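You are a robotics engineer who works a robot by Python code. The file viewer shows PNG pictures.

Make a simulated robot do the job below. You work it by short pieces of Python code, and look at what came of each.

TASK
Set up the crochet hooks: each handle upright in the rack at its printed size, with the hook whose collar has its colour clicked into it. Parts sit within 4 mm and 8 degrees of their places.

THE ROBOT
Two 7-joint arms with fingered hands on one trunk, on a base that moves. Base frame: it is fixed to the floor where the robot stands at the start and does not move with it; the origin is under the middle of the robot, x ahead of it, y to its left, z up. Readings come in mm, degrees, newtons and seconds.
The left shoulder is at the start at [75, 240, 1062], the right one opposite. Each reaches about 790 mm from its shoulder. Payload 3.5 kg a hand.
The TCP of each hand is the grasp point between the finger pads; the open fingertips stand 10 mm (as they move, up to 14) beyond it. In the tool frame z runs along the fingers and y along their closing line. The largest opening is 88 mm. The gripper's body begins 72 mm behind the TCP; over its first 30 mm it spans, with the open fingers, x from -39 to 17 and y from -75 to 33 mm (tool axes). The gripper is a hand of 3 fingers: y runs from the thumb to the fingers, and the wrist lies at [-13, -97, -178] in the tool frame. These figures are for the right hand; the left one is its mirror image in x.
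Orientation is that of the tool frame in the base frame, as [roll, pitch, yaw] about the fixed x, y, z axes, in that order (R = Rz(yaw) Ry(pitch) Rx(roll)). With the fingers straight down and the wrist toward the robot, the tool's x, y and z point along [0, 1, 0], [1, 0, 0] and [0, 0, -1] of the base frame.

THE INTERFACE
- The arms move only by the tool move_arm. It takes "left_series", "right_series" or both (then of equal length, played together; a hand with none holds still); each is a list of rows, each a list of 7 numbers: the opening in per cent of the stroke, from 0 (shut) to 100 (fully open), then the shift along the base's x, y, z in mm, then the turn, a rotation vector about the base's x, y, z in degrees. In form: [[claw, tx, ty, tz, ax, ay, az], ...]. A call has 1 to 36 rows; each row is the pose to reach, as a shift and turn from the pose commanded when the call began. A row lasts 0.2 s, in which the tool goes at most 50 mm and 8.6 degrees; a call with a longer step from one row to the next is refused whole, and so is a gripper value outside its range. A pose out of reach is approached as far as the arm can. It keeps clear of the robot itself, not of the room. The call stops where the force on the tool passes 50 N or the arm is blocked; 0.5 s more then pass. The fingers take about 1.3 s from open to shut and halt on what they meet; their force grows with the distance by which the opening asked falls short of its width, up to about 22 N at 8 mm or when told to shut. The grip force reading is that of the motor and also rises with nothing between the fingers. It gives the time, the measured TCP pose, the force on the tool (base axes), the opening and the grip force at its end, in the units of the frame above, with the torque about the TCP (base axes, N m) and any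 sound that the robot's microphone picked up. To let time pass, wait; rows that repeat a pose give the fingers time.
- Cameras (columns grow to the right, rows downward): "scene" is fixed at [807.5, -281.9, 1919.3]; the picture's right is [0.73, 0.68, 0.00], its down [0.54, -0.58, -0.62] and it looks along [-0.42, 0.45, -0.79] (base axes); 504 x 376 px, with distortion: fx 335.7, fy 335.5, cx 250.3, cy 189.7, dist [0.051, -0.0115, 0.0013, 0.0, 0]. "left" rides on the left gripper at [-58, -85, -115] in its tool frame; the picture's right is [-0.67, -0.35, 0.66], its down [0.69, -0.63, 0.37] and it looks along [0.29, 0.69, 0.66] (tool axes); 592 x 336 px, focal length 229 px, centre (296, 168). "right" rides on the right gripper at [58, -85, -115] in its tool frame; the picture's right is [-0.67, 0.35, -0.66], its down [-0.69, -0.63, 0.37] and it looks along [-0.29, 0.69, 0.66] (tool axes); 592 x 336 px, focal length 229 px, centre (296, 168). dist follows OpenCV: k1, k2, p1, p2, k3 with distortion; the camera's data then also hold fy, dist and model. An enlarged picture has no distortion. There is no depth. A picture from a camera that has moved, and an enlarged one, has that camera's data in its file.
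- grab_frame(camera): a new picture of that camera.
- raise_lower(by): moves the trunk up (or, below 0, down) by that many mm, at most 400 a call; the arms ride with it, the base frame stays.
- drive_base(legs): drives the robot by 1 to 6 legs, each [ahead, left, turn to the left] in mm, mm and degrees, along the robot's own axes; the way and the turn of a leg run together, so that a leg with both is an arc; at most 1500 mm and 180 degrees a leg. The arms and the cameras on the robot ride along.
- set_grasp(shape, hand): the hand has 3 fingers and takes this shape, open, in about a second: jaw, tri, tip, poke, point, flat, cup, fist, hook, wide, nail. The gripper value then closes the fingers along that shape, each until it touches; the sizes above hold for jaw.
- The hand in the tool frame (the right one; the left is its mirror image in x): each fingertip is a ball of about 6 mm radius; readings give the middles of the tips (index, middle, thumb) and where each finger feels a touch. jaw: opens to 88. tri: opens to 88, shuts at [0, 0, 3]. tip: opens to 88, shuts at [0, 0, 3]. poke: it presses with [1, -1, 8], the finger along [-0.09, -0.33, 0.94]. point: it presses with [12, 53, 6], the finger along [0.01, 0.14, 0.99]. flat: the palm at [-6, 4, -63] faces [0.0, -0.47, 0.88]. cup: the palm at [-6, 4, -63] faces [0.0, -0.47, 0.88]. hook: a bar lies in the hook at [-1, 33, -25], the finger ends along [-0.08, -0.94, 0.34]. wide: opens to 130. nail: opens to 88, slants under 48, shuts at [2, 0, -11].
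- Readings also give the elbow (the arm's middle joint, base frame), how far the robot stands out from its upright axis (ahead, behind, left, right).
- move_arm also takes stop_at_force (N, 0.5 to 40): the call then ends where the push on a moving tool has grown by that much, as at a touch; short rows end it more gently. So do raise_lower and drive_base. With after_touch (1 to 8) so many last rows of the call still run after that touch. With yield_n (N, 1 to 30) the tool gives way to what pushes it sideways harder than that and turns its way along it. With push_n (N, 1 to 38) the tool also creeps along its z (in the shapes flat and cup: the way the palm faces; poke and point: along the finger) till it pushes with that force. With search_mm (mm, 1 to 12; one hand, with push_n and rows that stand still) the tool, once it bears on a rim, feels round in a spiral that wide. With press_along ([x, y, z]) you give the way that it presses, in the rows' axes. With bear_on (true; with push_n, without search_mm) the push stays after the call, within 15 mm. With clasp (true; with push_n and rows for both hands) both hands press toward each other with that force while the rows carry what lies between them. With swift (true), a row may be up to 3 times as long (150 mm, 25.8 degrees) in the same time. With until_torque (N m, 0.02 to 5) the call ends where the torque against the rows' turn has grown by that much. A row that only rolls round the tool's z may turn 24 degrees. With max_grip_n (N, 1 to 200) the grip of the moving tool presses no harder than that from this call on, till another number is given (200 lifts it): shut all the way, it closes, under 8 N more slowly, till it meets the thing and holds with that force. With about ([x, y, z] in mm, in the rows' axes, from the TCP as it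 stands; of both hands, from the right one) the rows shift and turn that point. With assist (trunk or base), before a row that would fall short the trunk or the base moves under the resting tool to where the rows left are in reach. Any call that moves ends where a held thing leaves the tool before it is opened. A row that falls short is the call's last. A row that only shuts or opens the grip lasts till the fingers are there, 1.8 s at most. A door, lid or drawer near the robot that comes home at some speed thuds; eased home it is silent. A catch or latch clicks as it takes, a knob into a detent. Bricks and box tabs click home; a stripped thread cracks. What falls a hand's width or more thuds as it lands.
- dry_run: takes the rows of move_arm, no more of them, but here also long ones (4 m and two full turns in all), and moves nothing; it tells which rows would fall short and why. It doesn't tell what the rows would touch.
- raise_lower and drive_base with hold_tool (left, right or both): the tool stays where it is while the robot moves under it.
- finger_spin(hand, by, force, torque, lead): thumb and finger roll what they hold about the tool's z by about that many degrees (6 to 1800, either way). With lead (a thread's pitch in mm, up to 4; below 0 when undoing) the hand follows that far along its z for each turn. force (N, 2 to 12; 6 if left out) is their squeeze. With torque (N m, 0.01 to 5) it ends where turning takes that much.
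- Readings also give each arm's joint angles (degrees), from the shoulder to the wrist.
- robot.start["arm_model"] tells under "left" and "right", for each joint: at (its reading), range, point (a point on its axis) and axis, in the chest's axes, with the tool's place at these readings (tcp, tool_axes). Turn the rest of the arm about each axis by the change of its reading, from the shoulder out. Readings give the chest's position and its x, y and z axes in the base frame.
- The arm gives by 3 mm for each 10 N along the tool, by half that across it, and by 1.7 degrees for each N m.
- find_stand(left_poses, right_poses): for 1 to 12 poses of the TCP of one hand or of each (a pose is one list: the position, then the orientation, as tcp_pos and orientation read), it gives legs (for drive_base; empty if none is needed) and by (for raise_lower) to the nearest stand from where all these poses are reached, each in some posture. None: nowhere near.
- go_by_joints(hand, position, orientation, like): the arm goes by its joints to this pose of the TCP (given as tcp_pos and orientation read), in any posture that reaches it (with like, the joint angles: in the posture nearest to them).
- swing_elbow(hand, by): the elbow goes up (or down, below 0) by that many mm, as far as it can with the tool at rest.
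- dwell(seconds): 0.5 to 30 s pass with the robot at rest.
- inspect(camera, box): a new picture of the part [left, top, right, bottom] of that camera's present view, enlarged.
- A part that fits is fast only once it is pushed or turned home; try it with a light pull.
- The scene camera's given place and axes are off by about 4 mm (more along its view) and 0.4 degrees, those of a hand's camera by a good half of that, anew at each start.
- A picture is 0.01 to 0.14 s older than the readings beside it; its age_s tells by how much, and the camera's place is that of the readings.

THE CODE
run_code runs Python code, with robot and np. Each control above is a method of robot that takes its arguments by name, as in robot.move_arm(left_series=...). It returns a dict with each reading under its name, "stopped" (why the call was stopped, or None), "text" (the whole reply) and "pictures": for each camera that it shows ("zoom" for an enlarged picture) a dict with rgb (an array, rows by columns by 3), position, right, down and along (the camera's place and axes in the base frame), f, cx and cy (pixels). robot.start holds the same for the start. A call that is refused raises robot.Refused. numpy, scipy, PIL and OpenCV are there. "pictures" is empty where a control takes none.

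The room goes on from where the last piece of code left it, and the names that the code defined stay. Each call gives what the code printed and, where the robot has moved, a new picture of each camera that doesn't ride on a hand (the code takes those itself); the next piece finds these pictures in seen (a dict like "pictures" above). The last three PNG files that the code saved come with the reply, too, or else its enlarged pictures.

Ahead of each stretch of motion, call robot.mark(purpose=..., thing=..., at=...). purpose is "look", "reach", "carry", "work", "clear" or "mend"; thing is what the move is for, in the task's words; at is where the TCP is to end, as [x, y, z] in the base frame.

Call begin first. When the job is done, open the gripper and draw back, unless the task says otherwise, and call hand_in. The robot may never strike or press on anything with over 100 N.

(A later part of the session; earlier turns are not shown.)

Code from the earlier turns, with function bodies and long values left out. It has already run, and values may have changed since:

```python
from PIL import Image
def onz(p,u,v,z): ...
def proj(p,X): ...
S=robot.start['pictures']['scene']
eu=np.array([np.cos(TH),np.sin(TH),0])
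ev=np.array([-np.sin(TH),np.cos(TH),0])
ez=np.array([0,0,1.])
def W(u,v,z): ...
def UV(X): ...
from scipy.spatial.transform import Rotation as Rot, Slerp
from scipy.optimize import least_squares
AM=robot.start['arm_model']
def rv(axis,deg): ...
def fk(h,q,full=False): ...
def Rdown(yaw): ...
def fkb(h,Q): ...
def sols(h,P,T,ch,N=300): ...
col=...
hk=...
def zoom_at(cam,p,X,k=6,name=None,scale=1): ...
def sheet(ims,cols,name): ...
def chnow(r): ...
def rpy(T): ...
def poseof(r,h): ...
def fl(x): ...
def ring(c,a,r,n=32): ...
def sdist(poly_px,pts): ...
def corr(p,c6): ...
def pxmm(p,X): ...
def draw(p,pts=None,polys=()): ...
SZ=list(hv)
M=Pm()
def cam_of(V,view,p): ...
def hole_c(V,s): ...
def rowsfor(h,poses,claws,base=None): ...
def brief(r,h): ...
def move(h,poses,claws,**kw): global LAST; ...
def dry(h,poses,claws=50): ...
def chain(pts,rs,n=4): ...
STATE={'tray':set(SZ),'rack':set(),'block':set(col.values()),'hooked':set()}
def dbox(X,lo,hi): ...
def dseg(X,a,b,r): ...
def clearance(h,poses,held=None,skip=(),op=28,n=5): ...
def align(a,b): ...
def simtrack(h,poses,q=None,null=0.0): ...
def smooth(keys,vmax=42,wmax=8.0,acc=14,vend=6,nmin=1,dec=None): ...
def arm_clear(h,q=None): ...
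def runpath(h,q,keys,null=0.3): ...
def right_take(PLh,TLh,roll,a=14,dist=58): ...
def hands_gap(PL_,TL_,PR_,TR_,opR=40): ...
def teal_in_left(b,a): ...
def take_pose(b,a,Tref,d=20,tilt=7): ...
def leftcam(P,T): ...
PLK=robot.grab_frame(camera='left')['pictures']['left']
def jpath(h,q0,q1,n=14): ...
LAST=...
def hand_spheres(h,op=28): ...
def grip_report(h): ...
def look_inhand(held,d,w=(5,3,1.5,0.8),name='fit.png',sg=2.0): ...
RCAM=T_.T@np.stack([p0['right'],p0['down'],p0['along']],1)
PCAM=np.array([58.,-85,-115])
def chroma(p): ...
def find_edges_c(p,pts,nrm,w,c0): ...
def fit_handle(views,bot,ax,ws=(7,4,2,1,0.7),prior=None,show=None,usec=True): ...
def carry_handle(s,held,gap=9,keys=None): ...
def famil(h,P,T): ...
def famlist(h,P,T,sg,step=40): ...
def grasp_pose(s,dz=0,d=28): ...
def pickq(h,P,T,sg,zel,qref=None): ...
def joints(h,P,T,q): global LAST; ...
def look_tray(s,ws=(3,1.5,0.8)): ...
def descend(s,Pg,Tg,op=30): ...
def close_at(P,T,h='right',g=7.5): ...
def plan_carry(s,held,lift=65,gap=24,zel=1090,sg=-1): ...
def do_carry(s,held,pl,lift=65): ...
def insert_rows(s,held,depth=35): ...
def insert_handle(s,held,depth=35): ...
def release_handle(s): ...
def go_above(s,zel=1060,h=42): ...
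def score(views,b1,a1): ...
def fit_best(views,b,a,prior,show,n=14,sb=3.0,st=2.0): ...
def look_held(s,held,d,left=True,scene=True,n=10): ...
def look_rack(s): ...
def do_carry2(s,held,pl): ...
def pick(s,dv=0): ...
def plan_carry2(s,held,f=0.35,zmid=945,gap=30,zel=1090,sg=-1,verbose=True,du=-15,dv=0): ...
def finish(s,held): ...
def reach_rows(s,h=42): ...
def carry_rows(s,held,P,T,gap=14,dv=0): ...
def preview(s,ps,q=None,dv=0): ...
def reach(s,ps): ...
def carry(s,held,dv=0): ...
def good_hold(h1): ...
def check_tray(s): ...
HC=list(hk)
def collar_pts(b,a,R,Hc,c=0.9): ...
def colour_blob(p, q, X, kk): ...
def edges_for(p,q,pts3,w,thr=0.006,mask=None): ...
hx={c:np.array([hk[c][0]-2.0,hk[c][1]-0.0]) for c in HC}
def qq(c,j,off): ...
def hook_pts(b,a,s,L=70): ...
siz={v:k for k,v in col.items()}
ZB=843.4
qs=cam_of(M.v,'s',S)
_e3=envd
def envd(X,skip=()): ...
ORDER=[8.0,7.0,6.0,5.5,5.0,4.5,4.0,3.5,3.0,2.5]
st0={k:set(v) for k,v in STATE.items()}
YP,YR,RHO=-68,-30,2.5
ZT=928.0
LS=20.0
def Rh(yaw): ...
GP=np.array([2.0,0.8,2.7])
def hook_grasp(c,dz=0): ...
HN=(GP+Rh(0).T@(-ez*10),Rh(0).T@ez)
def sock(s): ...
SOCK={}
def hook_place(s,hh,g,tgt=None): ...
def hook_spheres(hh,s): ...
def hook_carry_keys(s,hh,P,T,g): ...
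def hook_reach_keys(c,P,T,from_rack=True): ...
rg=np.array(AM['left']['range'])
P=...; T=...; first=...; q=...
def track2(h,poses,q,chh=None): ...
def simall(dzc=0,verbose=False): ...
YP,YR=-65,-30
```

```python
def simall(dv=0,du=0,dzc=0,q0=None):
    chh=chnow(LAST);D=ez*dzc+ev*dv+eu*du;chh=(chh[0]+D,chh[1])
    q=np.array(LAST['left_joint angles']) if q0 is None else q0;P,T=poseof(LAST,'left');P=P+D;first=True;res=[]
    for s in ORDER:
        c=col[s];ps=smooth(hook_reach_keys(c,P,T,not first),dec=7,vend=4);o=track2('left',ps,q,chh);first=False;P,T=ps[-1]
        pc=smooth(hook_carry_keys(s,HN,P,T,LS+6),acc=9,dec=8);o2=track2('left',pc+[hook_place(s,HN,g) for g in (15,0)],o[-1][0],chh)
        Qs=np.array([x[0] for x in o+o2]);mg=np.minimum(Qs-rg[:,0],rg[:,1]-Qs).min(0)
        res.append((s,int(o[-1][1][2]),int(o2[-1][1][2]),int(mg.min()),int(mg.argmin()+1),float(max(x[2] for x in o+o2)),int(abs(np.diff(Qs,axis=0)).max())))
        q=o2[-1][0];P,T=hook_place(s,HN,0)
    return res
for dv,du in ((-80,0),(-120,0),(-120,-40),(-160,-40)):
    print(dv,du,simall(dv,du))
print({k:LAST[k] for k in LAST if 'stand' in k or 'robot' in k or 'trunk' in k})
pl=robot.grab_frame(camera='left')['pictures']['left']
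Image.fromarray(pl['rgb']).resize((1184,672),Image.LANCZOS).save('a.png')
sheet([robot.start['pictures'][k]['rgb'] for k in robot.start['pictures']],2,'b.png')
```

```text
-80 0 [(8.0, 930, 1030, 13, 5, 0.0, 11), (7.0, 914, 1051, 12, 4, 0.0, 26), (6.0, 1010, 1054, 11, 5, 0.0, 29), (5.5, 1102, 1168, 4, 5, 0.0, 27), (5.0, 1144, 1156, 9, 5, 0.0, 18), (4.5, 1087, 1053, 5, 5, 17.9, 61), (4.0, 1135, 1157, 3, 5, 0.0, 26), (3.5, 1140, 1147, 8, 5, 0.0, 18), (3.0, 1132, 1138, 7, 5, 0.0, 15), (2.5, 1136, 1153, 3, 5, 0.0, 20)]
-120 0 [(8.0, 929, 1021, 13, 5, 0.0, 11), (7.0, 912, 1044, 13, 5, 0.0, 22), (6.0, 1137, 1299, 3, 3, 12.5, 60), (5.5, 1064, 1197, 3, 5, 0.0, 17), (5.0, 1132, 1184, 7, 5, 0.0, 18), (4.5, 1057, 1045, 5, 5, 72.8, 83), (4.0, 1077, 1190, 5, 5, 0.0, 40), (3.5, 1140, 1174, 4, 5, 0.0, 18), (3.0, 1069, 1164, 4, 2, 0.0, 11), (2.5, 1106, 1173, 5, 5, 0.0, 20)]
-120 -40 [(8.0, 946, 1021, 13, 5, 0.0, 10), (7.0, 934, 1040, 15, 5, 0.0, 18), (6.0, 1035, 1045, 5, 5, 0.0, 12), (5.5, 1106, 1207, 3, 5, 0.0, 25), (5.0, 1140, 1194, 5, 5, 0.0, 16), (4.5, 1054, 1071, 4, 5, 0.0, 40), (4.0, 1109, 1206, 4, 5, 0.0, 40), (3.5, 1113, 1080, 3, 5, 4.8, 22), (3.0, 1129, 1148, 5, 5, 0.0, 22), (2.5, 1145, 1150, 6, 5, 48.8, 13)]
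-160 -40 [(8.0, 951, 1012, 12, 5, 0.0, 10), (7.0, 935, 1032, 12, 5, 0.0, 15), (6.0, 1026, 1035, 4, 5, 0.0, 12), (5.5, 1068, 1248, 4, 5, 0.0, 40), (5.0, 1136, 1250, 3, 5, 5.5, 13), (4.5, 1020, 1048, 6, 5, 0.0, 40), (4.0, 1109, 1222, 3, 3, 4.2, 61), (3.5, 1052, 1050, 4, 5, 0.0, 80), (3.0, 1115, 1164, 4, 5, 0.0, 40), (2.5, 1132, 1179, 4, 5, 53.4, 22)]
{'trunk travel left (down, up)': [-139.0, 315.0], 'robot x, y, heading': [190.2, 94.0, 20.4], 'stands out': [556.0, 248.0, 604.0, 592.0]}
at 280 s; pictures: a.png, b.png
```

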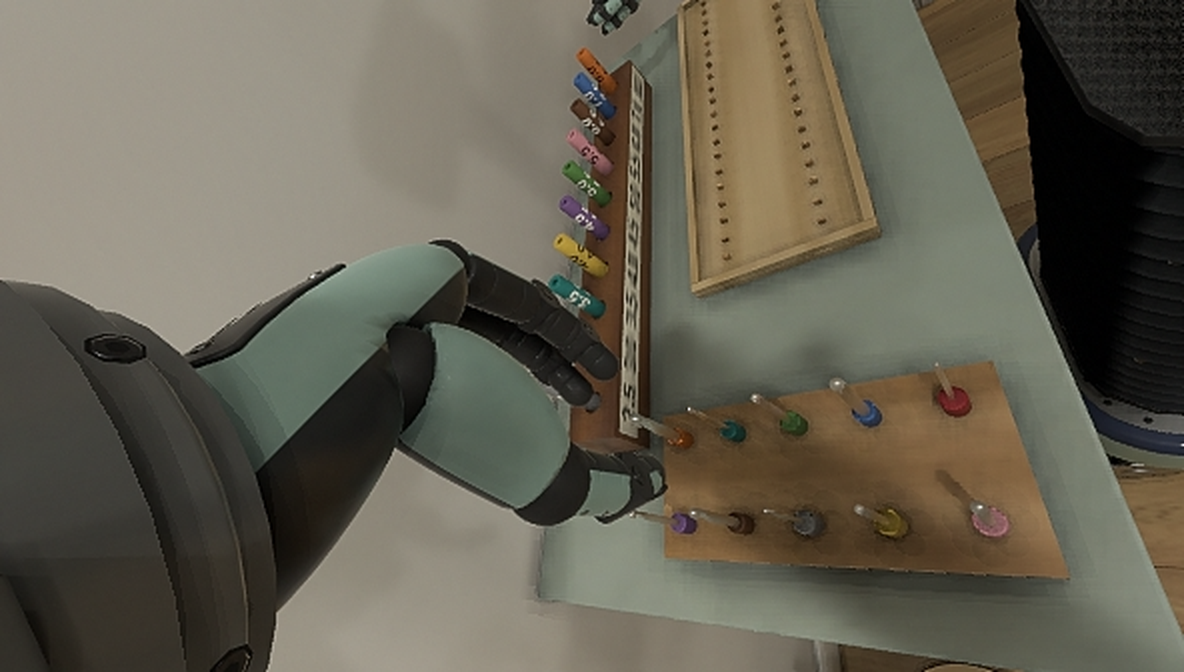

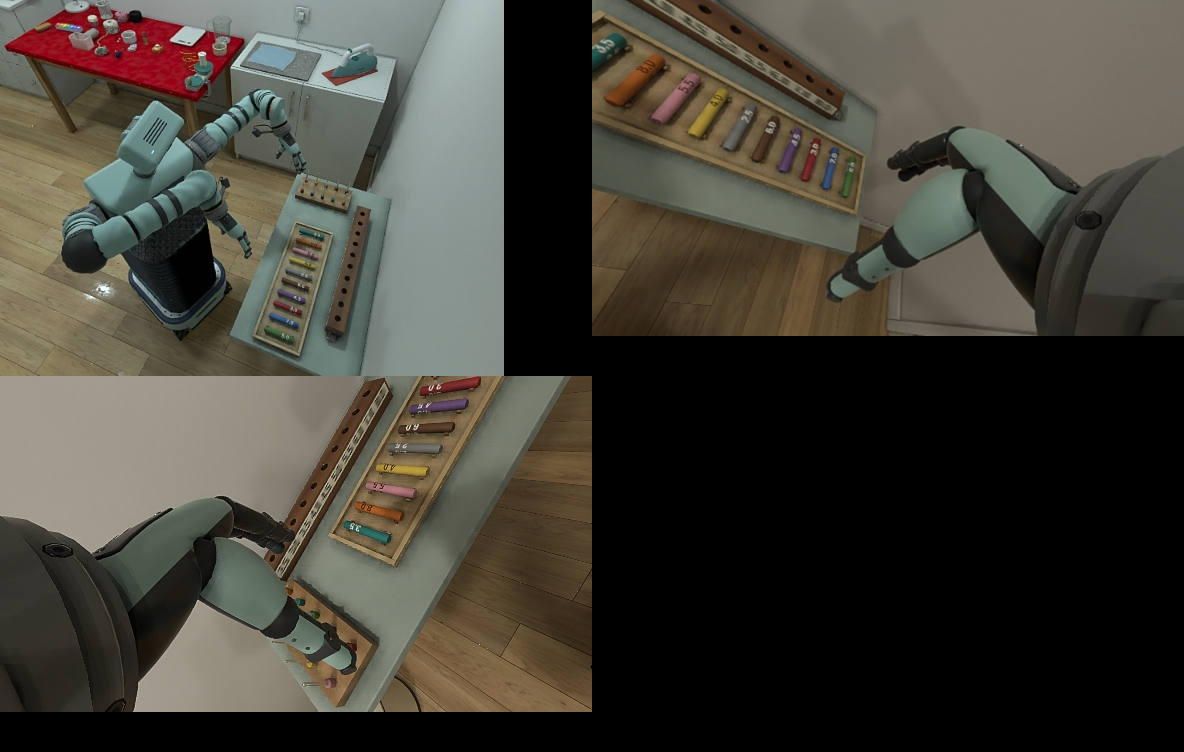

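```python
GATE=(690,232,968,-48)
def gate(): return W(*GATE[:3]),Rh(GATE[3])
def hook_leg(c,Pg,Tg):
    "keys from the grasp up to the gate"
    G,TG=gate();d=G-Pg;d[2]=0;L=np.linalg.norm(d);d/=L;sl=Slerp([0,1],Rot.from_matrix([Tg,TG]))
    X=Pg+d*min(28,L*0.3);X[2]=958
    return [(Pg,Tg),(Pg+ez*30,Tg),(Pg+ez*72,Tg),(X,sl(min(28/L,0.3)*0.6).as_matrix())]
def hook_carry_keys(s,hh,P,T,g,c=None):
    Pp,Tp=hook_place(s,hh,g);G,TG=gate();keys=hook_leg(c,P,T)
    if (G-Pp)@ev>60:
        keys.append((G,TG));d=Pp-G;d[2]=0;L=np.linalg.norm(d);d/=L
        X=Pp-d*min(50,L*0.35);X[2]=Pp[2]+7;keys.append((X,Slerp([0,1],Rot.from_matrix([TG,Tp]))(0.9).as_matrix()))
    else:
        d=Pp-keys[-1][0];d[2]=0;L=np.linalg.norm(d);d/=L
        X=Pp-d*min(50,L*0.4);X[2]=Pp[2]+7;keys.append((X,Slerp([0,1],Rot.from_matrix([T,Tp]))(0.8).as_matrix()))
    return keys+[(Pp,Tp)]
def hook_reach_keys(c,P,T,from_rack=True):
    Pg,Tg=hook_grasp(c);G,TG=gate();keys=[(P,T)]
    if from_rack:
        keys+=[(P+ez*14,T),(P+ez*30+T[:,0]*24,T)]
        if (G-P)@ev>80: keys.append((G,TG))
        return keys+hook_leg(c,Pg,Tg)[::-1]
    X=P+(Pg-P)*0.8;X[2]=965
    return keys+[(X,Slerp([0,1],Rot.from_matrix([T,Tg]))(0.85).as_matrix())]+hook_leg(c,Pg,Tg)[2::-1]
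for GATE in ((690,232,968,-48),(700,215,968,-55),(680,215,968,-40)):
    print(GATE,simall(0,0))
```

```text
(690, 232, 968, -48) [(8.0, 953, 1052, 14, 5, 0.0, 14), (7.0, 967, 1055, 9, 4, 0.0, 29), (6.0, 1054, 1224, 3, 5, 181.9, 32), (5.5, 1061, 1221, 3, 2, 176.1, 35), (5.0, 1142, 1210, 3, 2, 135.7, 15), (4.5, 1147, 1191, 3, 2, 97.2, 20), (4.0, 1127, 1189, 3, 1, 60.0, 15), (3.5, 1146, 1176, 3, 1, 41.5, 18), (3.0, 1125, 1167, 3, 1, 0.0, 10), (2.5, 1136, 1170, 3, 1, 0.0, 14)]
(700, 215, 968, -55) [(8.0, 953, 1053, 14, 5, 0.0, 14), (7.0, 967, 1065, 9, 4, 0.0, 32), (6.0, 1126, 1069, 4, 5, 0.0, 23), (5.5, 1158, 1138, 5, 5, 0.0, 23), (5.0, 1142, 1126, 13, 4, 0.0, 19), (4.5, 1114, 1121, 11, 5, 0.0, 17), (4.0, 1168, 1102, 3, 5, 0.0, 15), (3.5, 1117, 1096, 20, 5, 0.0, 16), (3.0, 1197, 1087, 5, 4, 23.4, 18), (2.5, 1154, 1109, 6, 5, 0.0, 23)]
(680, 215, 968, -40) [(8.0, 953, 1050, 14, 4, 0.0, 17), (7.0, 960, 1054, 9, 4, 0.0, 29), (6.0, 1122, 1052, 3, 5, 0.0, 31), (5.5, 1158, 1105, 6, 5, 0.0, 34), (5.0, 1143, 1090, 13, 4, 0.0, 21), (4.5, 1104, 1083, 11, 5, 0.0, 25), (4.0, 1158, 1104, 8, 5, 0.0, 26), (3.5, 1122, 1105, 14, 4, 0.0, 20), (3.0, 1202, 1059, 4, 4, 19.5, 24), (2.5, 1158, 1085, 3, 5, 0.0, 26)]
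at 280 s; pictures: none, as the robot has not moved
```

```python
GATE=(695,225,968,-50)
Pp,Tp=hook_place(7.0,HN,0)
Q,el,mg=sols('left',Pp,Tp,chnow(LAST),1000);m=np.where((Q[:,5]<0)&(Q[:,2]<0))[0]
for z0 in (1050,1000):
    q=Q[m[abs(el[m,2]-z0).argmin()]]
    ps=smooth(hook_reach_keys('brown',Pp,Tp),dec=7,vend=4)
    for o,p in zip(track2('left',ps,q),ps): print(UV(p[0]).round(0),o)
    print()
for dz in (100,160,220): print(dz,simall(0,0,dz))
```

```text
[ 773. -101.  955.] (array([102.,  22., -58.,  84.,  84., -95.,  80.]), array([ 625.,  233., 1059.]), np.float64(0.0))
[785. -82. 971.] (array([102.,  25., -57.,  84.,  86., -96.,  78.]), array([ 626.,  248., 1066.]), np.float64(0.0))
[791. -43. 971.] (array([ 99.,  31., -55.,  89.,  88., -95.,  75.]), array([ 625.,  284., 1060.]), np.float64(0.0))
[786.  -2. 970.] (array([ 96.,  38., -53.,  96.,  90., -95.,  72.]), array([ 618.,  324., 1055.]), np.float64(0.0))
[773.  38. 970.] (array([ 92.,  45., -50., 103.,  93., -94.,  69.]), array([ 606.,  365., 1050.]), np.float64(0.0))
[758.  76. 970.] (array([ 88.,  53., -47., 110.,  97., -93.,  64.]), array([ 587.,  403., 1046.]), np.float64(0.0))
[741. 114. 970.] (array([ 83.,  60., -43., 115., 101., -91.,  58.]), array([ 564.,  440., 1044.]), np.float64(0.0))
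[723. 152. 969.] (array([ 78.,  67., -38., 119., 105., -88.,  51.]), array([ 534.,  474., 1044.]), np.float64(0.0))
[707. 190. 969.] (array([ 71.,  75., -32., 122., 111., -84.,  41.]), array([ 499.,  503., 1047.]), np.float64(0.0))
[694. 229. 968.] (array([ 62.,  82., -25., 122., 118., -80.,  28.]), array([ 461.,  527., 1054.]), np.float64(0.0))
[682. 269. 966.] (array([ 52.,  89., -17., 120., 128., -77.,  13.]), array([ 423.,  544., 1065.]), np.float64(0.0))
[670. 309. 963.] (array([ 38.,  95.,  -7., 116., 138., -75.,  -4.]), array([ 388.,  553., 1081.]), np.float64(0.0))
[659. 347. 954.] (array([ 19.,  99.,   7., 112., 147., -75., -19.]), array([ 361.,  557., 1094.]), np.float64(0.0))
[653. 365. 927.] (array([ 11.,  95.,  12., 111., 145., -77., -23.]), array([ 351.,  561., 1072.]), np.float64(0.0))
[653. 365. 899.] (array([ 11.,  92.,   8., 112., 141., -74., -25.]), array([ 350.,  562., 1057.]), np.float64(0.0))
[653. 365. 878.] (array([ 11.,  90.,   6., 112., 138., -73., -26.]), array([ 350.,  562., 1045.]), np.float64(0.0))
[653. 365. 863.] (array([ 11.,  89.,   4., 112., 136., -72., -27.]), array([ 350.,  562., 1036.]), np.float64(0.0))
[653. 365. 856.] (array([ 12.,  88.,   3., 112., 135., -71., -27.]), array([ 350.,  562., 1032.]), np.float64(0.0))

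[ 773. -101.  955.] (array([  94.,   15.,  -45.,   84.,   78., -108.,   78.]), array([ 618.,  213., 1009.]), np.float64(0.0))
[785. -82. 971.] (array([  94.,   18.,  -43.,   84.,   81., -109.,   76.]), array([ 621.,  226., 1016.]), np.float64(0.0))
[791. -43. 971.] (array([  91.,   23.,  -41.,   89.,   83., -109.,   73.]), array([ 621.,  260., 1008.]), np.float64(0.0))
[786.  -2. 970.] (array([  87.,   29.,  -38.,   96.,   87., -110.,   72.]), array([617., 298., 999.]), np.float64(0.0))
[773.  38. 970.] (array([  83.,   35.,  -35.,  103.,   91., -111.,   69.]), array([607., 336., 992.]), np.float64(0.0))
[758.  76. 970.] (array([  78.,   42.,  -31.,  109.,   96., -111.,   66.]), array([593., 373., 985.]), np.float64(0.0))
[741. 114. 970.] (array([  74.,   48.,  -27.,  114.,  101., -110.,   62.]), array([573., 408., 980.]), np.float64(0.0))
[723. 152. 969.] (array([  68.,   53.,  -21.,  119.,  107., -109.,   56.]), array([549., 441., 975.]), np.float64(0.0))
[707. 190. 969.] (array([  61.,   59.,  -14.,  121.,  113., -108.,   48.]), array([521., 470., 971.]), np.float64(0.0))
[694. 229. 968.] (array([  54.,   63.,   -6.,  121.,  119., -107.,   40.]), array([491., 495., 968.]), np.float64(0.0))
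[682. 269. 966.] (array([  46.,   66.,    2.,  119.,  126., -108.,   29.]), array([461., 513., 965.]), np.float64(0.0))
[670. 309. 963.] (array([  39.,   68.,   10.,  116.,  134., -110.,   19.]), array([435., 525., 961.]), np.float64(0.0))
[659. 347. 954.] (array([  32.,   69.,   17.,  113.,  140., -114.,   11.]), array([411., 533., 956.]), np.float64(0.0))
[653. 365. 927.] (array([  27.,   66.,   20.,  112.,  139., -116.,    6.]), array([395., 531., 935.]), np.float64(0.0))
[653. 365. 899.] (array([  24.,   61.,   20.,  113.,  136., -116.,    4.]), array([388., 523., 913.]), np.float64(0.0))
[653. 365. 878.] (array([  23.,   58.,   20.,  113.,  133., -116.,    2.]), array([383., 516., 897.]), np.float64(0.0))
[653. 365. 863.] (array([  22.,   56.,   20.,  113.,  131., -117.,    1.]), array([380., 510., 887.]), np.float64(0.0))
[653. 365. 856.] (array([  22.,   55.,   20.,  113.,  130., -117.,   -0.]), array([378., 507., 881.]), np.float64(0.0))

100 [(8.0, 963, 1051, 14, 5, 0.0, 15), (7.0, 1001, 1058, 10, 4, 0.0, 14), (6.0, 1063, 1068, 20, 4, 0.0, 17), (5.5, 1249, 1097, 5, 5, 0.0, 40), (5.0, 1172, 1095, 15, 4, 0.0, 21), (4.5, 1129, 1105, 19, 4, 0.0, 22), (4.0, 1231, 1094, 3, 5, 0.0, 26), (3.5, 1131, 1107, 19, 4, 0.0, 22), (3.0, 1243, 1091, 3, 4, 13.0, 34), (2.5, 1193, 1109, 7, 5, 0.0, 30)]
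160 [(8.0, 984, 1058, 14, 5, 0.0, 14), (7.0, 1010, 1050, 12, 4, 0.0, 10), (6.0, 1045, 1054, 22, 4, 0.0, 14), (5.5, 1108, 1073, 14, 4, 0.0, 21), (5.0, 1139, 1083, 19, 4, 0.0, 18), (4.5, 1125, 1102, 21, 4, 0.0, 22), (4.0, 1232, 1102, 7, 5, 0.0, 30), (3.5, 1144, 1125, 22, 4, 0.0, 22), (3.0, 1211, 1099, 4, 4, 0.0, 36), (2.5, 1149, 1131, 24, 4, 0.0, 19)]
220 [(8.0, 1017, 1080, 14, 5, 0.0, 13), (7.0, 1030, 1061, 15, 2, 0.0, 9), (6.0, 1050, 1054, 23, 2, 0.0, 12), (5.5, 1089, 1057, 18, 4, 0.0, 11), (5.0, 1091, 1063, 24, 4, 0.0, 13), (4.5, 1106, 1082, 26, 4, 0.0, 19), (4.0, 1179, 1108, 22, 4, 0.0, 17), (3.5, 1154, 1135, 26, 4, 0.0, 21), (3.0, 1225, 1152, 9, 4, 0.0, 17), (2.5, 1196, 1182, 28, 4, 0.0, 21)]
at 280 s; pictures: none, as the robot has not moved
```

```python
print(LAST['chest position'],LAST['chest axes'],LAST['trunk travel left (down, up)'])
print([k for k in robot.start])
poses=[fl(p)+rpy(t) for p,t in [hook_grasp('pink'),hook_grasp('purple'),hook_grasp('red',105),hook_place(8.0,HN,0),hook_place(8.0,HN,30),hook_place(2.5,HN,0)]]
print(robot.find_stand(left_poses=poses)['text'])
P,T=poseof(LAST,'left')
print(dry('left',[(W(700,330,1500),Rh(-60))],30))
print(dry('left',[(W(773,-330,950),Rh(-30))],30))
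```

```text
[235.7, 116.0, 1054.3] [[0.9048, 0.3357, -0.262], [-0.3479, 0.9375, -0.0002], [0.2456, 0.0913, 0.9651]] [-139.0, 315.0]
['stopped', 'text', 't', 'left_tcp_pos', 'left_orientation', 'left_force', 'left_wrist_torque', 'left_grip_width', 'left_grasp_force', 'left_shape', 'left_fingertips', 'left_joint angles', 'left_elbow', 'right_tcp_pos', 'right_orientation', 'right_force', 'right_wrist_torque', 'right_grip_width', 'right_grasp_force', 'right_shape', 'right_fingertips', 'right_joint angles', 'right_elbow', 'trunk travel left (down, up)', 'robot x, y, heading', 'stands out', 'chest position', 'chest axes', 'pictures', 'arm_model']
legs: [[0.0, 0.0, -15.0]]
by: 0.0
left hand would fall short: row 1 (row 1: joint 1, 5 at its end (1 is at the shoulder); short by 352.0 mm and 3.0 degrees; the last pose is in reach with the trunk moved by 300.0 mm; with assist the robot looks for a place from which the rows are in reach)
left fingertips at the last pose, as now bent (base frame): [[551.0, 540.0, 1497.0], [561.0, 551.0, 1497.0], [520.0, 572.0, 1496.0]]
left hand would fall short: row 1 (row 1: the arm would meet the robot's body; short by 94.0 mm and 4.0 degrees; no clear posture reaches the last pose from here; it does with the base 0.0 mm ahead and -200.0 to the left; with assist the robot looks for a place from which the rows are in reach)
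left fingertips at the last pose, as now bent (base frame): [[859.0, -43.0, 947.0], [863.0, -28.0, 947.0], [817.0, -31.0, 946.0]]
at 280 s; pictures: scene
```

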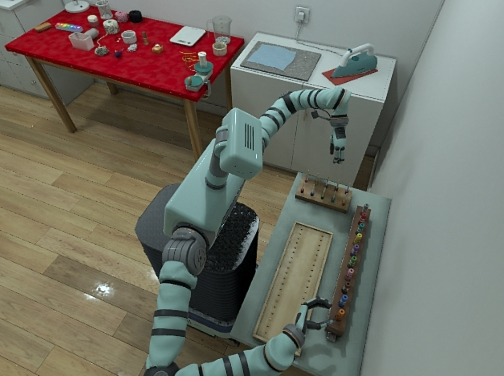

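```python
def chest_at(r,unbow=True):
    cp,cR=chnow(LAST);k=min(r/176,1) if unbow else 0
    return cp+ez*r-eu*50*k,rv(ev,-15.2*k)@cR
def simall2(chh,z0):
    P,T=hook_grasp('orange',110);Q,el,mg=sols('left',P,T,chh,1000);m=np.where((Q[:,5]<0)&(Q[:,4]>60)&(Q[:,2]<70)&(Q[:,1]>20))[0];q=Q[m[abs(el[m,2]-z0).argmin()]];first=True;res=[]
    for s in ORDER:
        c=col[s];ps=smooth(hook_reach_keys(c,P,T,not first),dec=7,vend=4,vmax=20,wmax=4);o=track2('left',ps,q,chh);first=False;P,T=ps[-1]
        pc=smooth(hook_carry_keys(s,HN,P,T,LS+6),acc=9,dec=8,vmax=20,wmax=4);o2=track2('left',pc+[hook_place(s,HN,g) for g in (15,0)],o[-1][0],chh)
        Qs=np.array([x[0] for x in o+o2]);mg=np.minimum(Qs-rg[:,0],rg[:,1]-Qs).min(0)
        res.append((s,int(o[-1][1][2]),int(o2[-1][1][2]),int(mg.min()),int(mg.argmin()+1),float(max(x[2] for x in o+o2)),int(abs(np.diff(Qs,axis=0)).max())))
        q=o2[-1][0];P,T=hook_place(s,HN,0)
    return res
for r_,z0 in ((0,960),(0,1000),(120,1020),(176,1030),(176,1080)):
    print(r_,z0,simall2(chest_at(r_),z0))
for c in ('pink','purple','red'):
    for dz in (0,105): print(c,dz,dry('left',[hook_grasp(c,dz)],30).split('\n')[0][:150])
```

```text
0 960 [(8.0, 875, 1017, 21, 4, 0.0, 7), (7.0, 866, 1017, 8, 4, 0.0, 6), (6.0, 908, 1020, 22, 4, 0.0, 6), (5.5, 883, 1031, 10, 4, 0.0, 9), (5.0, 977, 1041, 16, 4, 0.0, 11), (4.5, 1022, 1043, 20, 5, 0.0, 9), (4.0, 1165, 1107, 4, 5, 0.0, 22), (3.5, 1121, 1105, 19, 5, 0.0, 10), (3.0, 1203, 1060, 3, 4, 17.8, 17), (2.5, 1154, 1107, 6, 5, 0.0, 22)]
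0 1000 [(8.0, 924, 1040, 21, 4, 0.0, 7), (7.0, 917, 1046, 8, 4, 0.0, 9), (6.0, 991, 1051, 21, 5, 0.0, 8), (5.5, 918, 1052, 10, 4, 0.0, 23), (5.0, 1144, 1188, 4, 2, 99.3, 22), (4.5, 1146, 1180, 3, 1, 94.7, 26), (4.0, 1127, 1191, 3, 1, 59.0, 9), (3.5, 1147, 1177, 3, 1, 42.0, 10), (3.0, 1125, 1167, 3, 1, 0.0, 5), (2.5, 1136, 1170, 3, 1, 0.0, 7)]
120 1020 [(8.0, 960, 1061, 19, 2, 0.0, 7), (7.0, 962, 1045, 17, 4, 0.0, 5), (6.0, 985, 1036, 27, 2, 0.0, 6), (5.5, 996, 1036, 17, 4, 0.0, 6), (5.0, 1007, 1037, 25, 4, 0.0, 6), (4.5, 1022, 1042, 29, 4, 0.0, 8), (4.0, 1048, 1053, 23, 4, 0.0, 7), (3.5, 1041, 1063, 29, 4, 0.0, 8), (3.0, 1095, 1079, 10, 4, 0.0, 9), (2.5, 1085, 1092, 30, 4, 0.0, 7)]
176 1030 [(8.0, 993, 1099, 10, 2, 0.0, 7), (7.0, 979, 1070, 11, 2, 0.0, 5), (6.0, 1003, 1051, 17, 2, 0.0, 5), (5.5, 1003, 1041, 23, 4, 0.0, 4), (5.0, 998, 1034, 30, 2, 0.0, 5), (4.5, 1026, 1033, 36, 4, 0.0, 6), (4.0, 1021, 1036, 29, 4, 0.0, 6), (3.5, 1018, 1041, 36, 4, 0.0, 7), (3.0, 1029, 1048, 16, 4, 0.0, 5), (2.5, 1034, 1056, 37, 4, 0.0, 5)]
176 1080 [(8.0, 1030, 1112, 15, 2, 0.0, 8), (7.0, 1037, 1090, 15, 2, 0.0, 5), (6.0, 1050, 1077, 23, 2, 0.0, 6), (5.5, 1074, 1072, 23, 4, 0.0, 6), (5.0, 1063, 1072, 31, 4, 0.0, 6), (4.5, 1072, 1078, 35, 4, 0.0, 8), (4.0, 1104, 1085, 29, 4, 0.0, 7), (3.5, 1079, 1095, 36, 4, 0.0, 8), (3.0, 1128, 1104, 16, 4, 0.0, 6), (2.5, 1106, 1117, 36, 4, 0.0, 7)]
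pink 0 every row is in reach
pink 105 every row is in reach
purple 0 every row is in reach
purple 105 every row is in reach
red 0 every row is in reach
red 105 every row is in reach
at 280 s; pictures: scene
```

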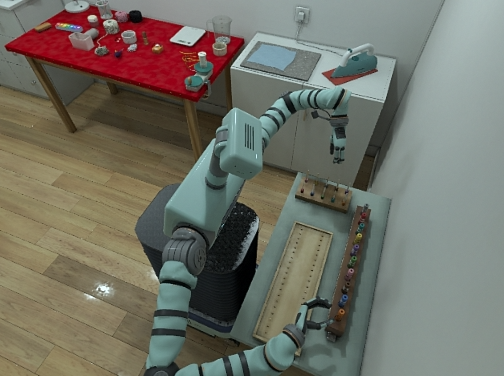

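```python
robot.mark(purpose='reach',thing='orange hook',at=fl(hook_grasp('orange')[0]))
r=robot.raise_lower(by=150,hold_tool='both');LAST=r;brief(r,'left');brief(r,'right')
ch=chnow(LAST);print(UV(ch[0]),LAST['chest axes'],LAST['trunk travel left (down, up)'])
for h in ('left','right'):
    p,t=fk(h,LAST[h+'_joint angles']);print(UV(ch[0]+ch[1]@p),UV(poseof(LAST,h)[0]))
print(simall(0,0,0))
```

```text
t 282.4 stop None uvz [ 609.9  346.9 1038.5] F [-0.8  0.2 -0.3] w 31.7 g 0.1 q [ 16.  66.   6. 116. 123. -99.   4.] elb [ 322.  535. 1106.]
 t 282.4 stop None uvz [ 743.  -165.9  934.3] F [-0.3 -0.2  0. ] w 25.0 g 0.0 q [ 30.  55. -43.  84. -31.  49. -28.] elb [ 382. -440. 1058.]
[ 204.4   25.3 1212.8] [[0.9348, 0.3469, -0.0769], [-0.3479, 0.9375, -0.0003], [0.072, 0.027, 0.997]] [-289.0, 165.0]
[ 607.   346.2 1040.8] [ 609.9  346.9 1038.5]
[ 740.2 -167.   936.1] [ 743.  -165.9  934.3]
[(8.0, 1000, 1099, 16, 2, 0.0, 13), (7.0, 1001, 1077, 16, 2, 0.0, 8), (6.0, 1028, 1068, 25, 2, 0.0, 12), (5.5, 1056, 1071, 23, 4, 0.0, 11), (5.0, 1061, 1076, 31, 4, 0.0, 12), (4.5, 1073, 1088, 36, 4, 0.0, 17), (4.0, 1129, 1102, 29, 4, 0.0, 14), (3.5, 1099, 1119, 36, 4, 0.0, 17), (3.0, 1169, 1127, 14, 4, 0.0, 13), (2.5, 1135, 1143, 34, 5, 0.0, 14)]
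at 282 s; pictures: scene
```

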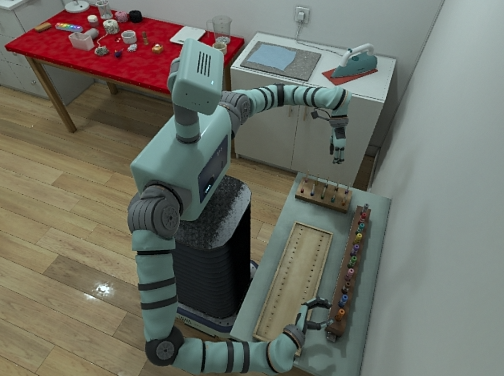

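```python
pl=robot.grab_frame(camera='left')['pictures']['left']
ims=[];SV={}
for s in SZ:
    z=zoom_at('scene',S,sock(s),k=24);q=cam_of(M.v,'s',z);SV[s]=(z,q)
    ims.append(draw(z,None,[proj(q,ring(sock(s),ez,7.9)),proj(q,ring(sock(s),ez,3.5))])[68:308,132:372])
Image.fromarray(np.vstack([np.hstack(ims[:5]),np.hstack(ims[5:])])).save('a.png')
print(SV[8.0][0]['rgb'].shape,pxmm(SV[8.0][1],sock(8.0)))
```

```text
(376, 504, 3) 5.409739682236734
at 282 s; pictures: a.png
```

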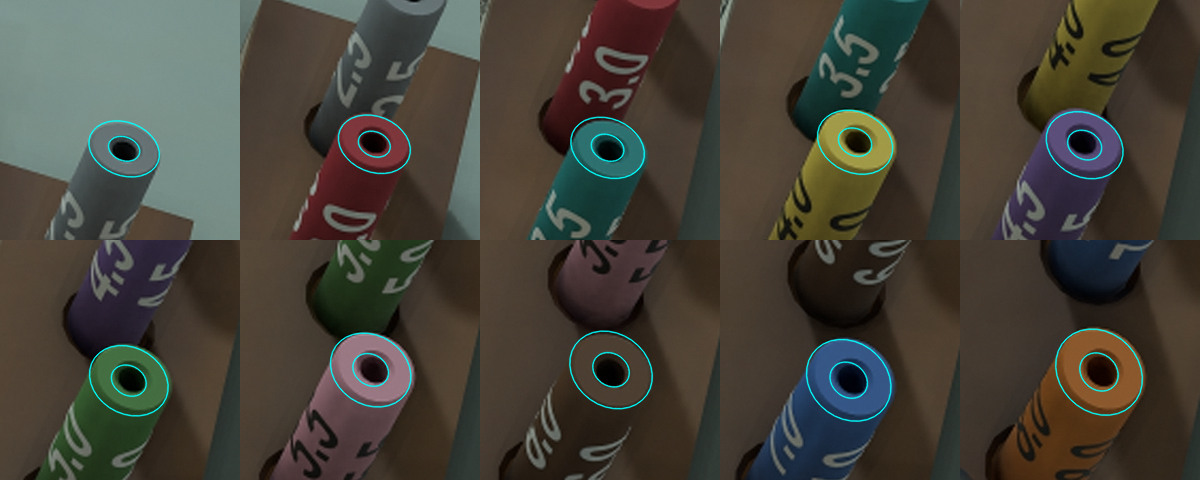

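```python
def resample(keys,n,**kw):
    ps=smooth(keys,nmin=n,**kw);return ps
def move2(pL,cL,pR,cR,**kw):
    global LAST
    n=max(len(pL),len(pR));pL=pL+[pL[-1]]*(n-len(pL));pR=pR+[pR[-1]]*(n-len(pR))
    a=dict(left_series=rowsfor('left',pL,[cL]*n),right_series=rowsfor('right',pR,[cR]*n))
    d=robot.dry_run(**a)['text'];assert d.startswith('every row is in reach'),d
    r=robot.move_arm(**a,**kw);LAST=r;brief(r,'left');brief(r,'right');return r
PR,TR=poseof(LAST,'right');PRs=W(635,-250,965)
P,T=poseof(LAST,'left');keys=hook_reach_keys('orange',P,T,False);keys[-1]=hook_grasp('orange',30);keys.pop(-2)
pL=smooth(keys,dec=8,vend=5);pR=smooth([(PR,TR),(PRs,TR)],nmin=len(pL))
print(len(pL),len(pR),clearance('left',pL,skip=('orange',),n=3,op=28),clearance('right',pR,n=2),track2('right',pR,LAST['right_joint angles'])[-1],track2('left',pL,LAST['left_joint angles'])[-1])
print(hands_gap(*hook_place(8.0,HN,0),PRs,TR),hands_gap(*hook_place(8.0,HN,30),PRs,TR))
robot.mark(purpose='reach',thing='orange hook',at=fl(hook_grasp('orange')[0]))
r=move2(pL,32,pR,29)
pl=robot.grab_frame(camera='left')['pictures']['left'];pr=robot.grab_frame(camera='right')['pictures']['right']
z=zoom_at('left',pl,W(*hx['orange'],870),k=3);q=corr(z,M.v['cl']);b=W(*hx['orange'],ZB)
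z2=zoom_at('right',pr,sock(5.0),k=2.5)
sheet([pl['rgb'],pr['rgb'],draw(z,None,[proj(q,collar_pts(b,ez,6.4,16)),proj(q,hook_pts(b,ez,8))]),z2['rgb']],2,'a.png')
```

```text
8 8 [('thumb', 'purple', 20, 7), ('thumb', 'brown', 22, 7), ('thumb', 'teal', 28, 5)] [('index', 'rack8.0', 33, 0), ('middle', 'rack8.0', 36, 0)] (array([  7.,  73., -29., 102., -23.,  54., -37.]), array([ 279., -499., 1108.]), np.float64(0.0)) (array([ 26.,  41.,  -7.,  88., 103., -94., -23.]), array([ 383.,  448., 1012.]), np.float64(0.0))
[(90, 'cam', 'middle'), (101, 'cam', 'index')] [(112, 'cam', 'middle'), (124, 'cam', 'index')]
 t 285.2 stop None uvz [696.3 307.6 885.8] F [-0.4  0.9 -0.6] w 28.6 g 0.0 q [ 26.  42.  -8.  89. 104. -94. -23.] elb [ 382.  452. 1014.]
   > left joints allow a turn about the tool's z of: [210.0, -180.0]
   > right joints allow a turn about the tool's z of: [230.0, -60.0]
 t 285.2 stop None uvz [ 634.4 -250.5  964.1] F [-0.6  0.3 -1.1] w 25.0 g 0.1 q [  6.  73. -28. 102. -23.  55. -37.] elb [ 280. -497. 1108.]
   > left joints allow a turn about the tool's z of: [210.0, -180.0]
   > right joints allow a turn about the tool's z of: [230.0, -60.0]
at 285 s; pictures: scene, a.png
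```

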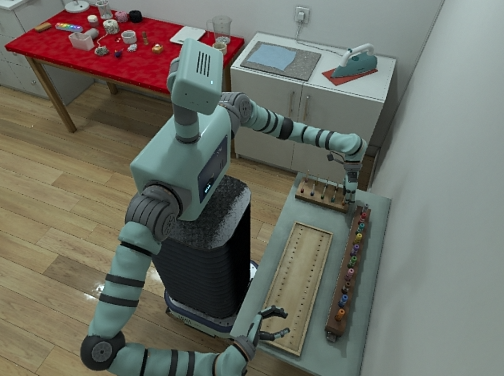

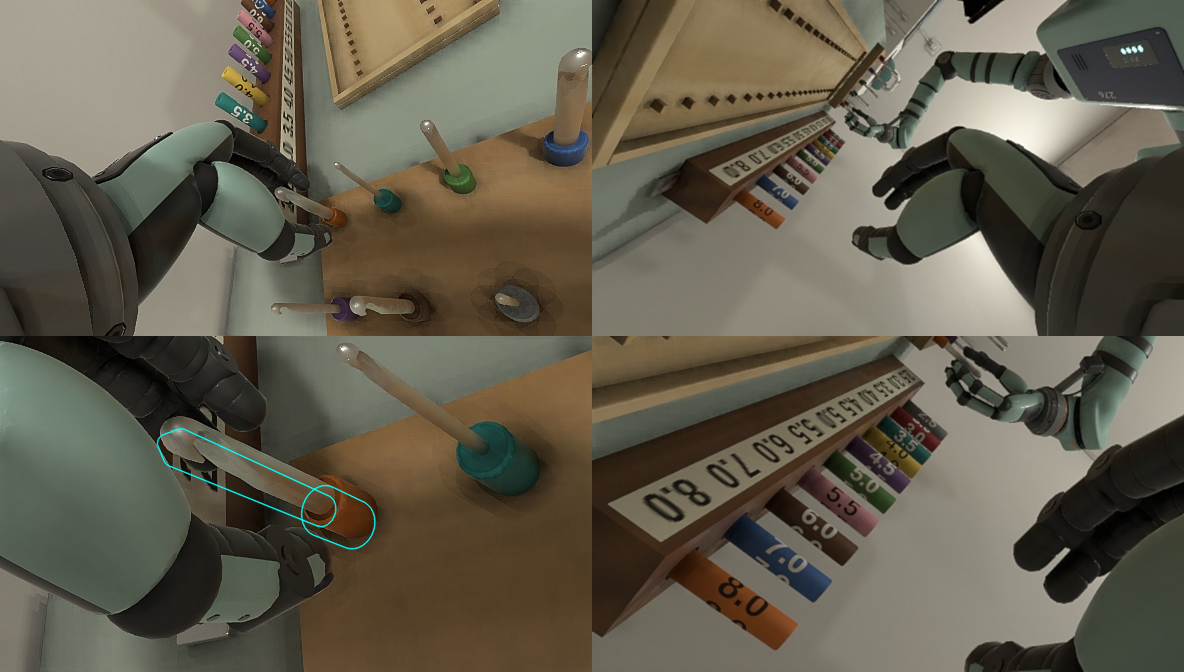

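```python
def fit_block(p,cs,show=True):
    V=[]
    for c in cs:
        X=W(*hx[c],ZB+8);uv=proj(corr(p,M.v['cl']),X)[0]
        if not(12<uv[0]<580 and 12<uv[1]<324): continue
        z=zoom_at('left',p,X,k=4);V.append((c,z,corr(z,M.v['cl'])))
    best=None
    for x0 in (np.zeros(3),ev*2,-ev*2,eu*2,-eu*2):
        x=x0.copy()
        for w in (2.0,1.2,0.7):
            E=[edges_for(z,q,collar_pts(W(*hx[c],ZB)+x,ez,6.4,16.1),w) for c,z,q in V]
            f=lambda x:np.concatenate([sdist(proj(q,collar_pts(W(*hx[c],ZB)+x,ez,6.4,16.1)),e)/kk for (c,z,q),(e,kk) in zip(V,E) if len(e)]+[x*0.2])
            x=least_squares(f,x,loss='cauchy',f_scale=max(0.15,w/6),x_scale=1.0).x
        sc=np.exp(-(f(x)/0.3)**2).sum()
        if best is None or sc>best[0]: best=(sc,x,E)
    sc,x,E=best;print('  hooks appear shifted by',UV(x),'score',round(sc),[v[0] for v in V])
    if show: sheet([draw(z,e,[proj(q,collar_pts(W(*hx[c],ZB)+x,ez,6.4,16.1))]) for (c,z,q),(e,kk) in list(zip(V,E))[:4]],2,'fit.png')
    return x
xb=fit_block(pl,['orange','teal','green','blue','brown','purple'])
P,T=poseof(LAST,'left');print('tcp',UV(P),'target',UV(hook_grasp('orange',30)[0]),'collar grip point in tool',T.T@(W(*hx['orange'],ZB+40)+xb-P))
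print(LAST['left_fingertips'])
```

```text
hooks appear shifted by [-1.5 -2.   0.8] score 321 ['orange', 'teal', 'green', 'blue', 'brown', 'purple']
tcp [696.3 307.6 885.8] target [695.7 305.3 886.1] collar grip point in tool [-1.7  3.8  1.8]
[[-5.2, 20.2, 2.6], [9.5, 20.2, 3.6], [-0.3, -21.0, 1.9]]
at 285 s; pictures: fit.png
```

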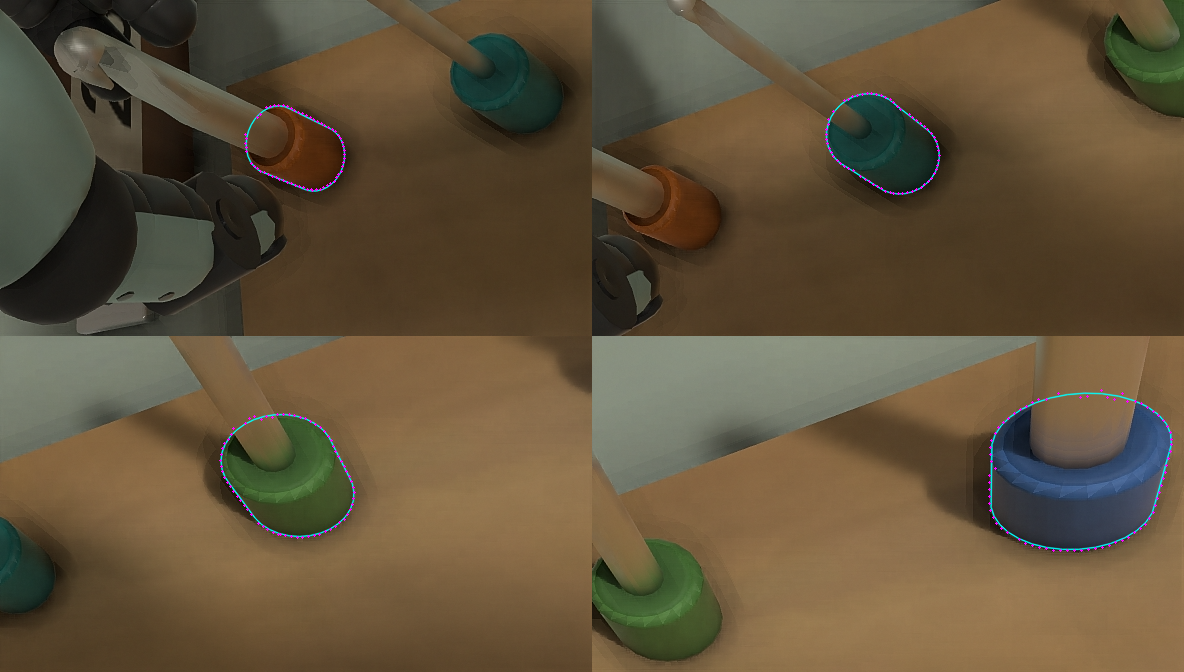

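```python
print(RCAM,PCAM)
s0=robot.start;p0=s0['pictures']['left'];P0,T0=poseof(s0,'left')
print(T0.T@np.stack([p0['right'],p0['down'],p0['along']],1),T0.T@(p0['position']-P0))
RCL=np.diag([-1,1,1])@RCAM@np.diag([-1,1,1]);PCL=PCAM*np.array([-1,1,1])
def tool_from_cam(p):
    Rc=np.stack([p['right'],p['down'],p['along']],1);u_,_,vt=np.linalg.svd(Rc@np.linalg.inv(RCL));T=u_@vt;return p['position']-T@PCL,T
Pc,Tc=tool_from_cam(pl);print(RCL,UV(Pc),UV(P),np.degrees(Rot.from_matrix(Tc@T.T).as_rotvec()))
print('in tool',Tc.T@(W(*hx['orange'],ZB+40)+xb-Pc))
for p_ in (PLK,pl): print(np.round(p_['position'],2))
for k in range(3):
    r=robot.grab_frame(camera='left');p_=r['pictures']['left'];print(UV(tool_from_cam(p_)[0]),r.get('left_tcp_pos'))
```

```text
[[-0.7 -0.7 -0.3]
 [ 0.3 -0.6  0.7]
 [-0.7  0.4  0.7]] [  58.  -85. -115.]
[[-0.7  0.7  0.3]
 [-0.3 -0.6  0.7]
 [ 0.7  0.4  0.7]] [ -56.   -84.3 -115.4]
[[-0.7  0.7  0.3]
 [-0.3 -0.6  0.7]
 [ 0.7  0.4  0.7]] [697.4 305.8 886.2] [696.3 307.6 885.8] [-0.2  0.  -0.1]
in tool [-1.9  1.7  2.1]
[ 345.1  547.1 1153.3]
[439.5 554.2 997.4]
[697.4 305.8 886.2] None
[697.4 305.8 886.2] None
[697.4 305.8 886.2] None
at 285 s; pictures: none, as the robot has not moved
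```

```python
tips=np.array(LAST['left_fingertips']);nom=np.array([[-5,20.3,2.8],[9,21,3.2],[0,-21,2]])
z=zoom_at('left',pl,Pc+Tc@np.array([0,0,0]),k=2.6);q=corr(z,M.v['cl'])
def sph(c,r): return np.vstack([ring(c,a,r) for a in (ez,eu,ev,(eu+ev)/2**.5,(eu-ev)/2**.5,(eu+ez)/2**.5,(eu-ez)/2**.5,(ev+ez)/2**.5,(ev-ez)/2**.5)])
im=draw(z,None,[proj(q,sph(Pc+Tc@t,6)) for t in nom])
Image.fromarray(im).resize((1184,672),Image.LANCZOS).save('a.png')
z2=zoom_at('right',pr,W(*hx['orange'],885),k=8);q2=corr(z2,M.v['cr']);b=W(*hx['orange'],ZB)
Image.fromarray(draw(z2,None,[proj(q2,collar_pts(b,ez,6.4,16)),proj(q2,hook_pts(b,ez,8))]+[proj(q2,sph(Pc+Tc@t-xb,6)) for t in nom])).resize((1184,672),Image.LANCZOS).save('b.png')
```

```text
at 285 s; pictures: a.png, b.png
```

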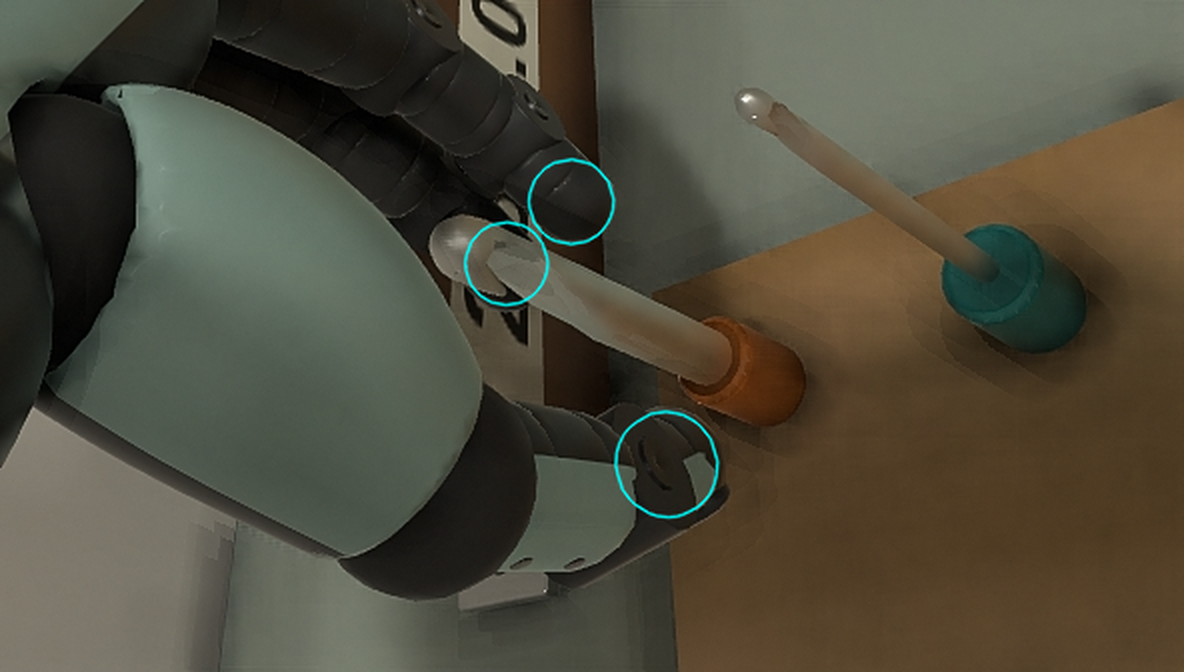

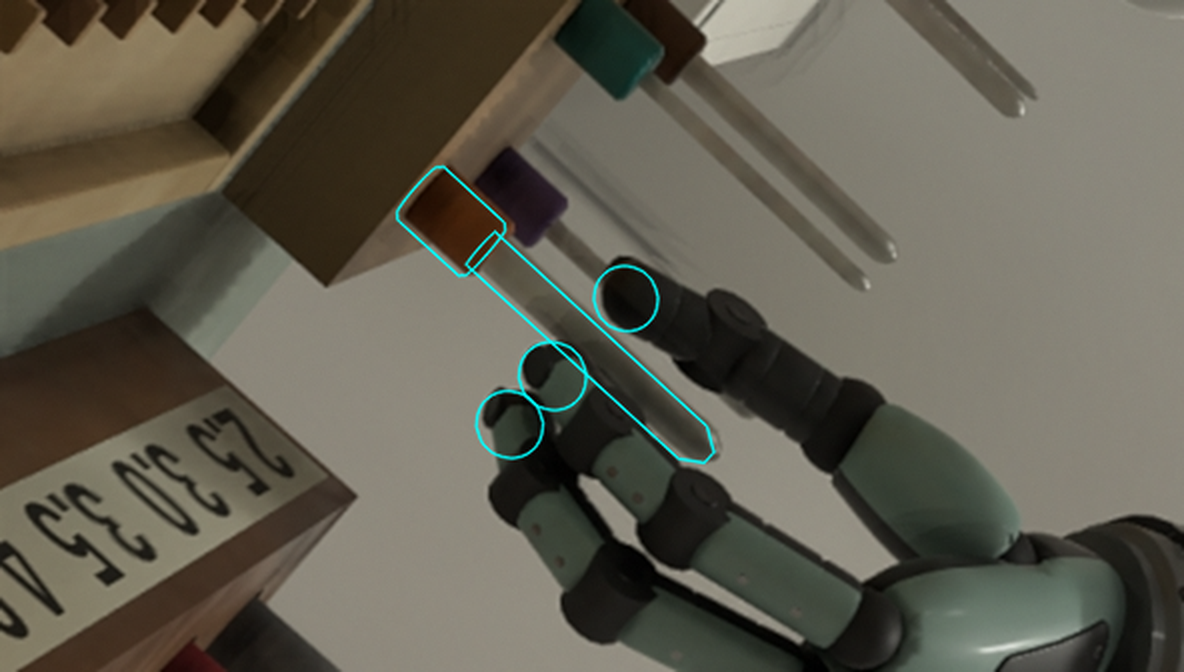

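```python
def grip_target(c,p,xb):
    "TCP target in the frame of the present readings"
    Pc,Tc=tool_from_cam(p);P,T=poseof(LAST,'left');Tg=Rh(YP)
    return P+(W(*hx[c],ZB+10)+xb-Tg@GP-Pc),Tg
Pg,Tg=grip_target('orange',pl,xb);P,T=poseof(LAST,'left');print(UV(Pg-P))
for c in HC: hx[c]=hx[c]+[-0.9,-0.8];hk[c]=tuple(hx[c])
ZB+=0.4
ps=smooth([(P,T),(Pg+ez*15,Tg),(Pg,Tg)],vmax=10,acc=8,dec=4,vend=2)
r=move('left',ps,30,stop_at_force=4)
assert r['stopped'] is None
P,T=poseof(LAST,'left')
r=move('left',[(P,T)]*4,[20,10,0,0],max_grip_n=10);grip_report('left')
def look_hand(name='a.png',hh=None,s=8.0):
    p=robot.grab_frame(camera='left')['pictures']['left'];Pc,Tc=tool_from_cam(p);hh=hh or HN
    b=Pc+Tc@hh[0];a=Tc@hh[1]
    z=zoom_at('left',p,b+a*15,k=2.6);q=corr(z,M.v['cl'])
    z2=zoom_at('right',pr,b+a*25,k=7);q2=corr(z2,M.v['cr'])
    sheet([z['rgb'],z2['rgb']]+[draw(zz,None,[proj(qq_,collar_pts(b,a,6.4,16)),proj(qq_,hook_pts(b,a,s))]) for zz,qq_ in ((z,q),(z2,q2))],2,name)
look_hand()
```

```text
[ -3.2  -2.4 -29.3]
 t 286.9 stop None uvz [694.6 305.6 856.4] F [-0.6 -0.2 -0.2] w 27.4 g 0.1 q [ 24.  39.  -8.  86. 100. -92. -27.] elb [ 376.  441. 1002.]
   > left joints allow a turn about the tool's z of: [210.0, -160.0]
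 t 289.0 stop None uvz [694.2 306.  856.9] F [ 0.7  0.2 -0.4] w 11.0 g 6.9 q [ 24.  39.  -7.  87. 100. -92. -27.] elb [ 374.  440. 1000.]
   > left_mean force: [-0.03, -0.12, 0.21]
   > left_touch: [[-2.2, 5.8, 3.1], [7.2, 7.1, 1.9], [1.4, -4.7, 2.7]]
   > right_mean force: [0.12, -0.02, 0.15]
   > left joints allow a turn about the tool's z of: [210.0, -160.0]
  tips [[-4.7, 7.6, 3.2], [9.6, 11.6, 3.0], [-0.8, -8.1, 1.3]] contact minus tip z [-0.1 -1.1  1.4] mean 0.5 span 17.1
at 289 s; pictures: scene, a.png
```

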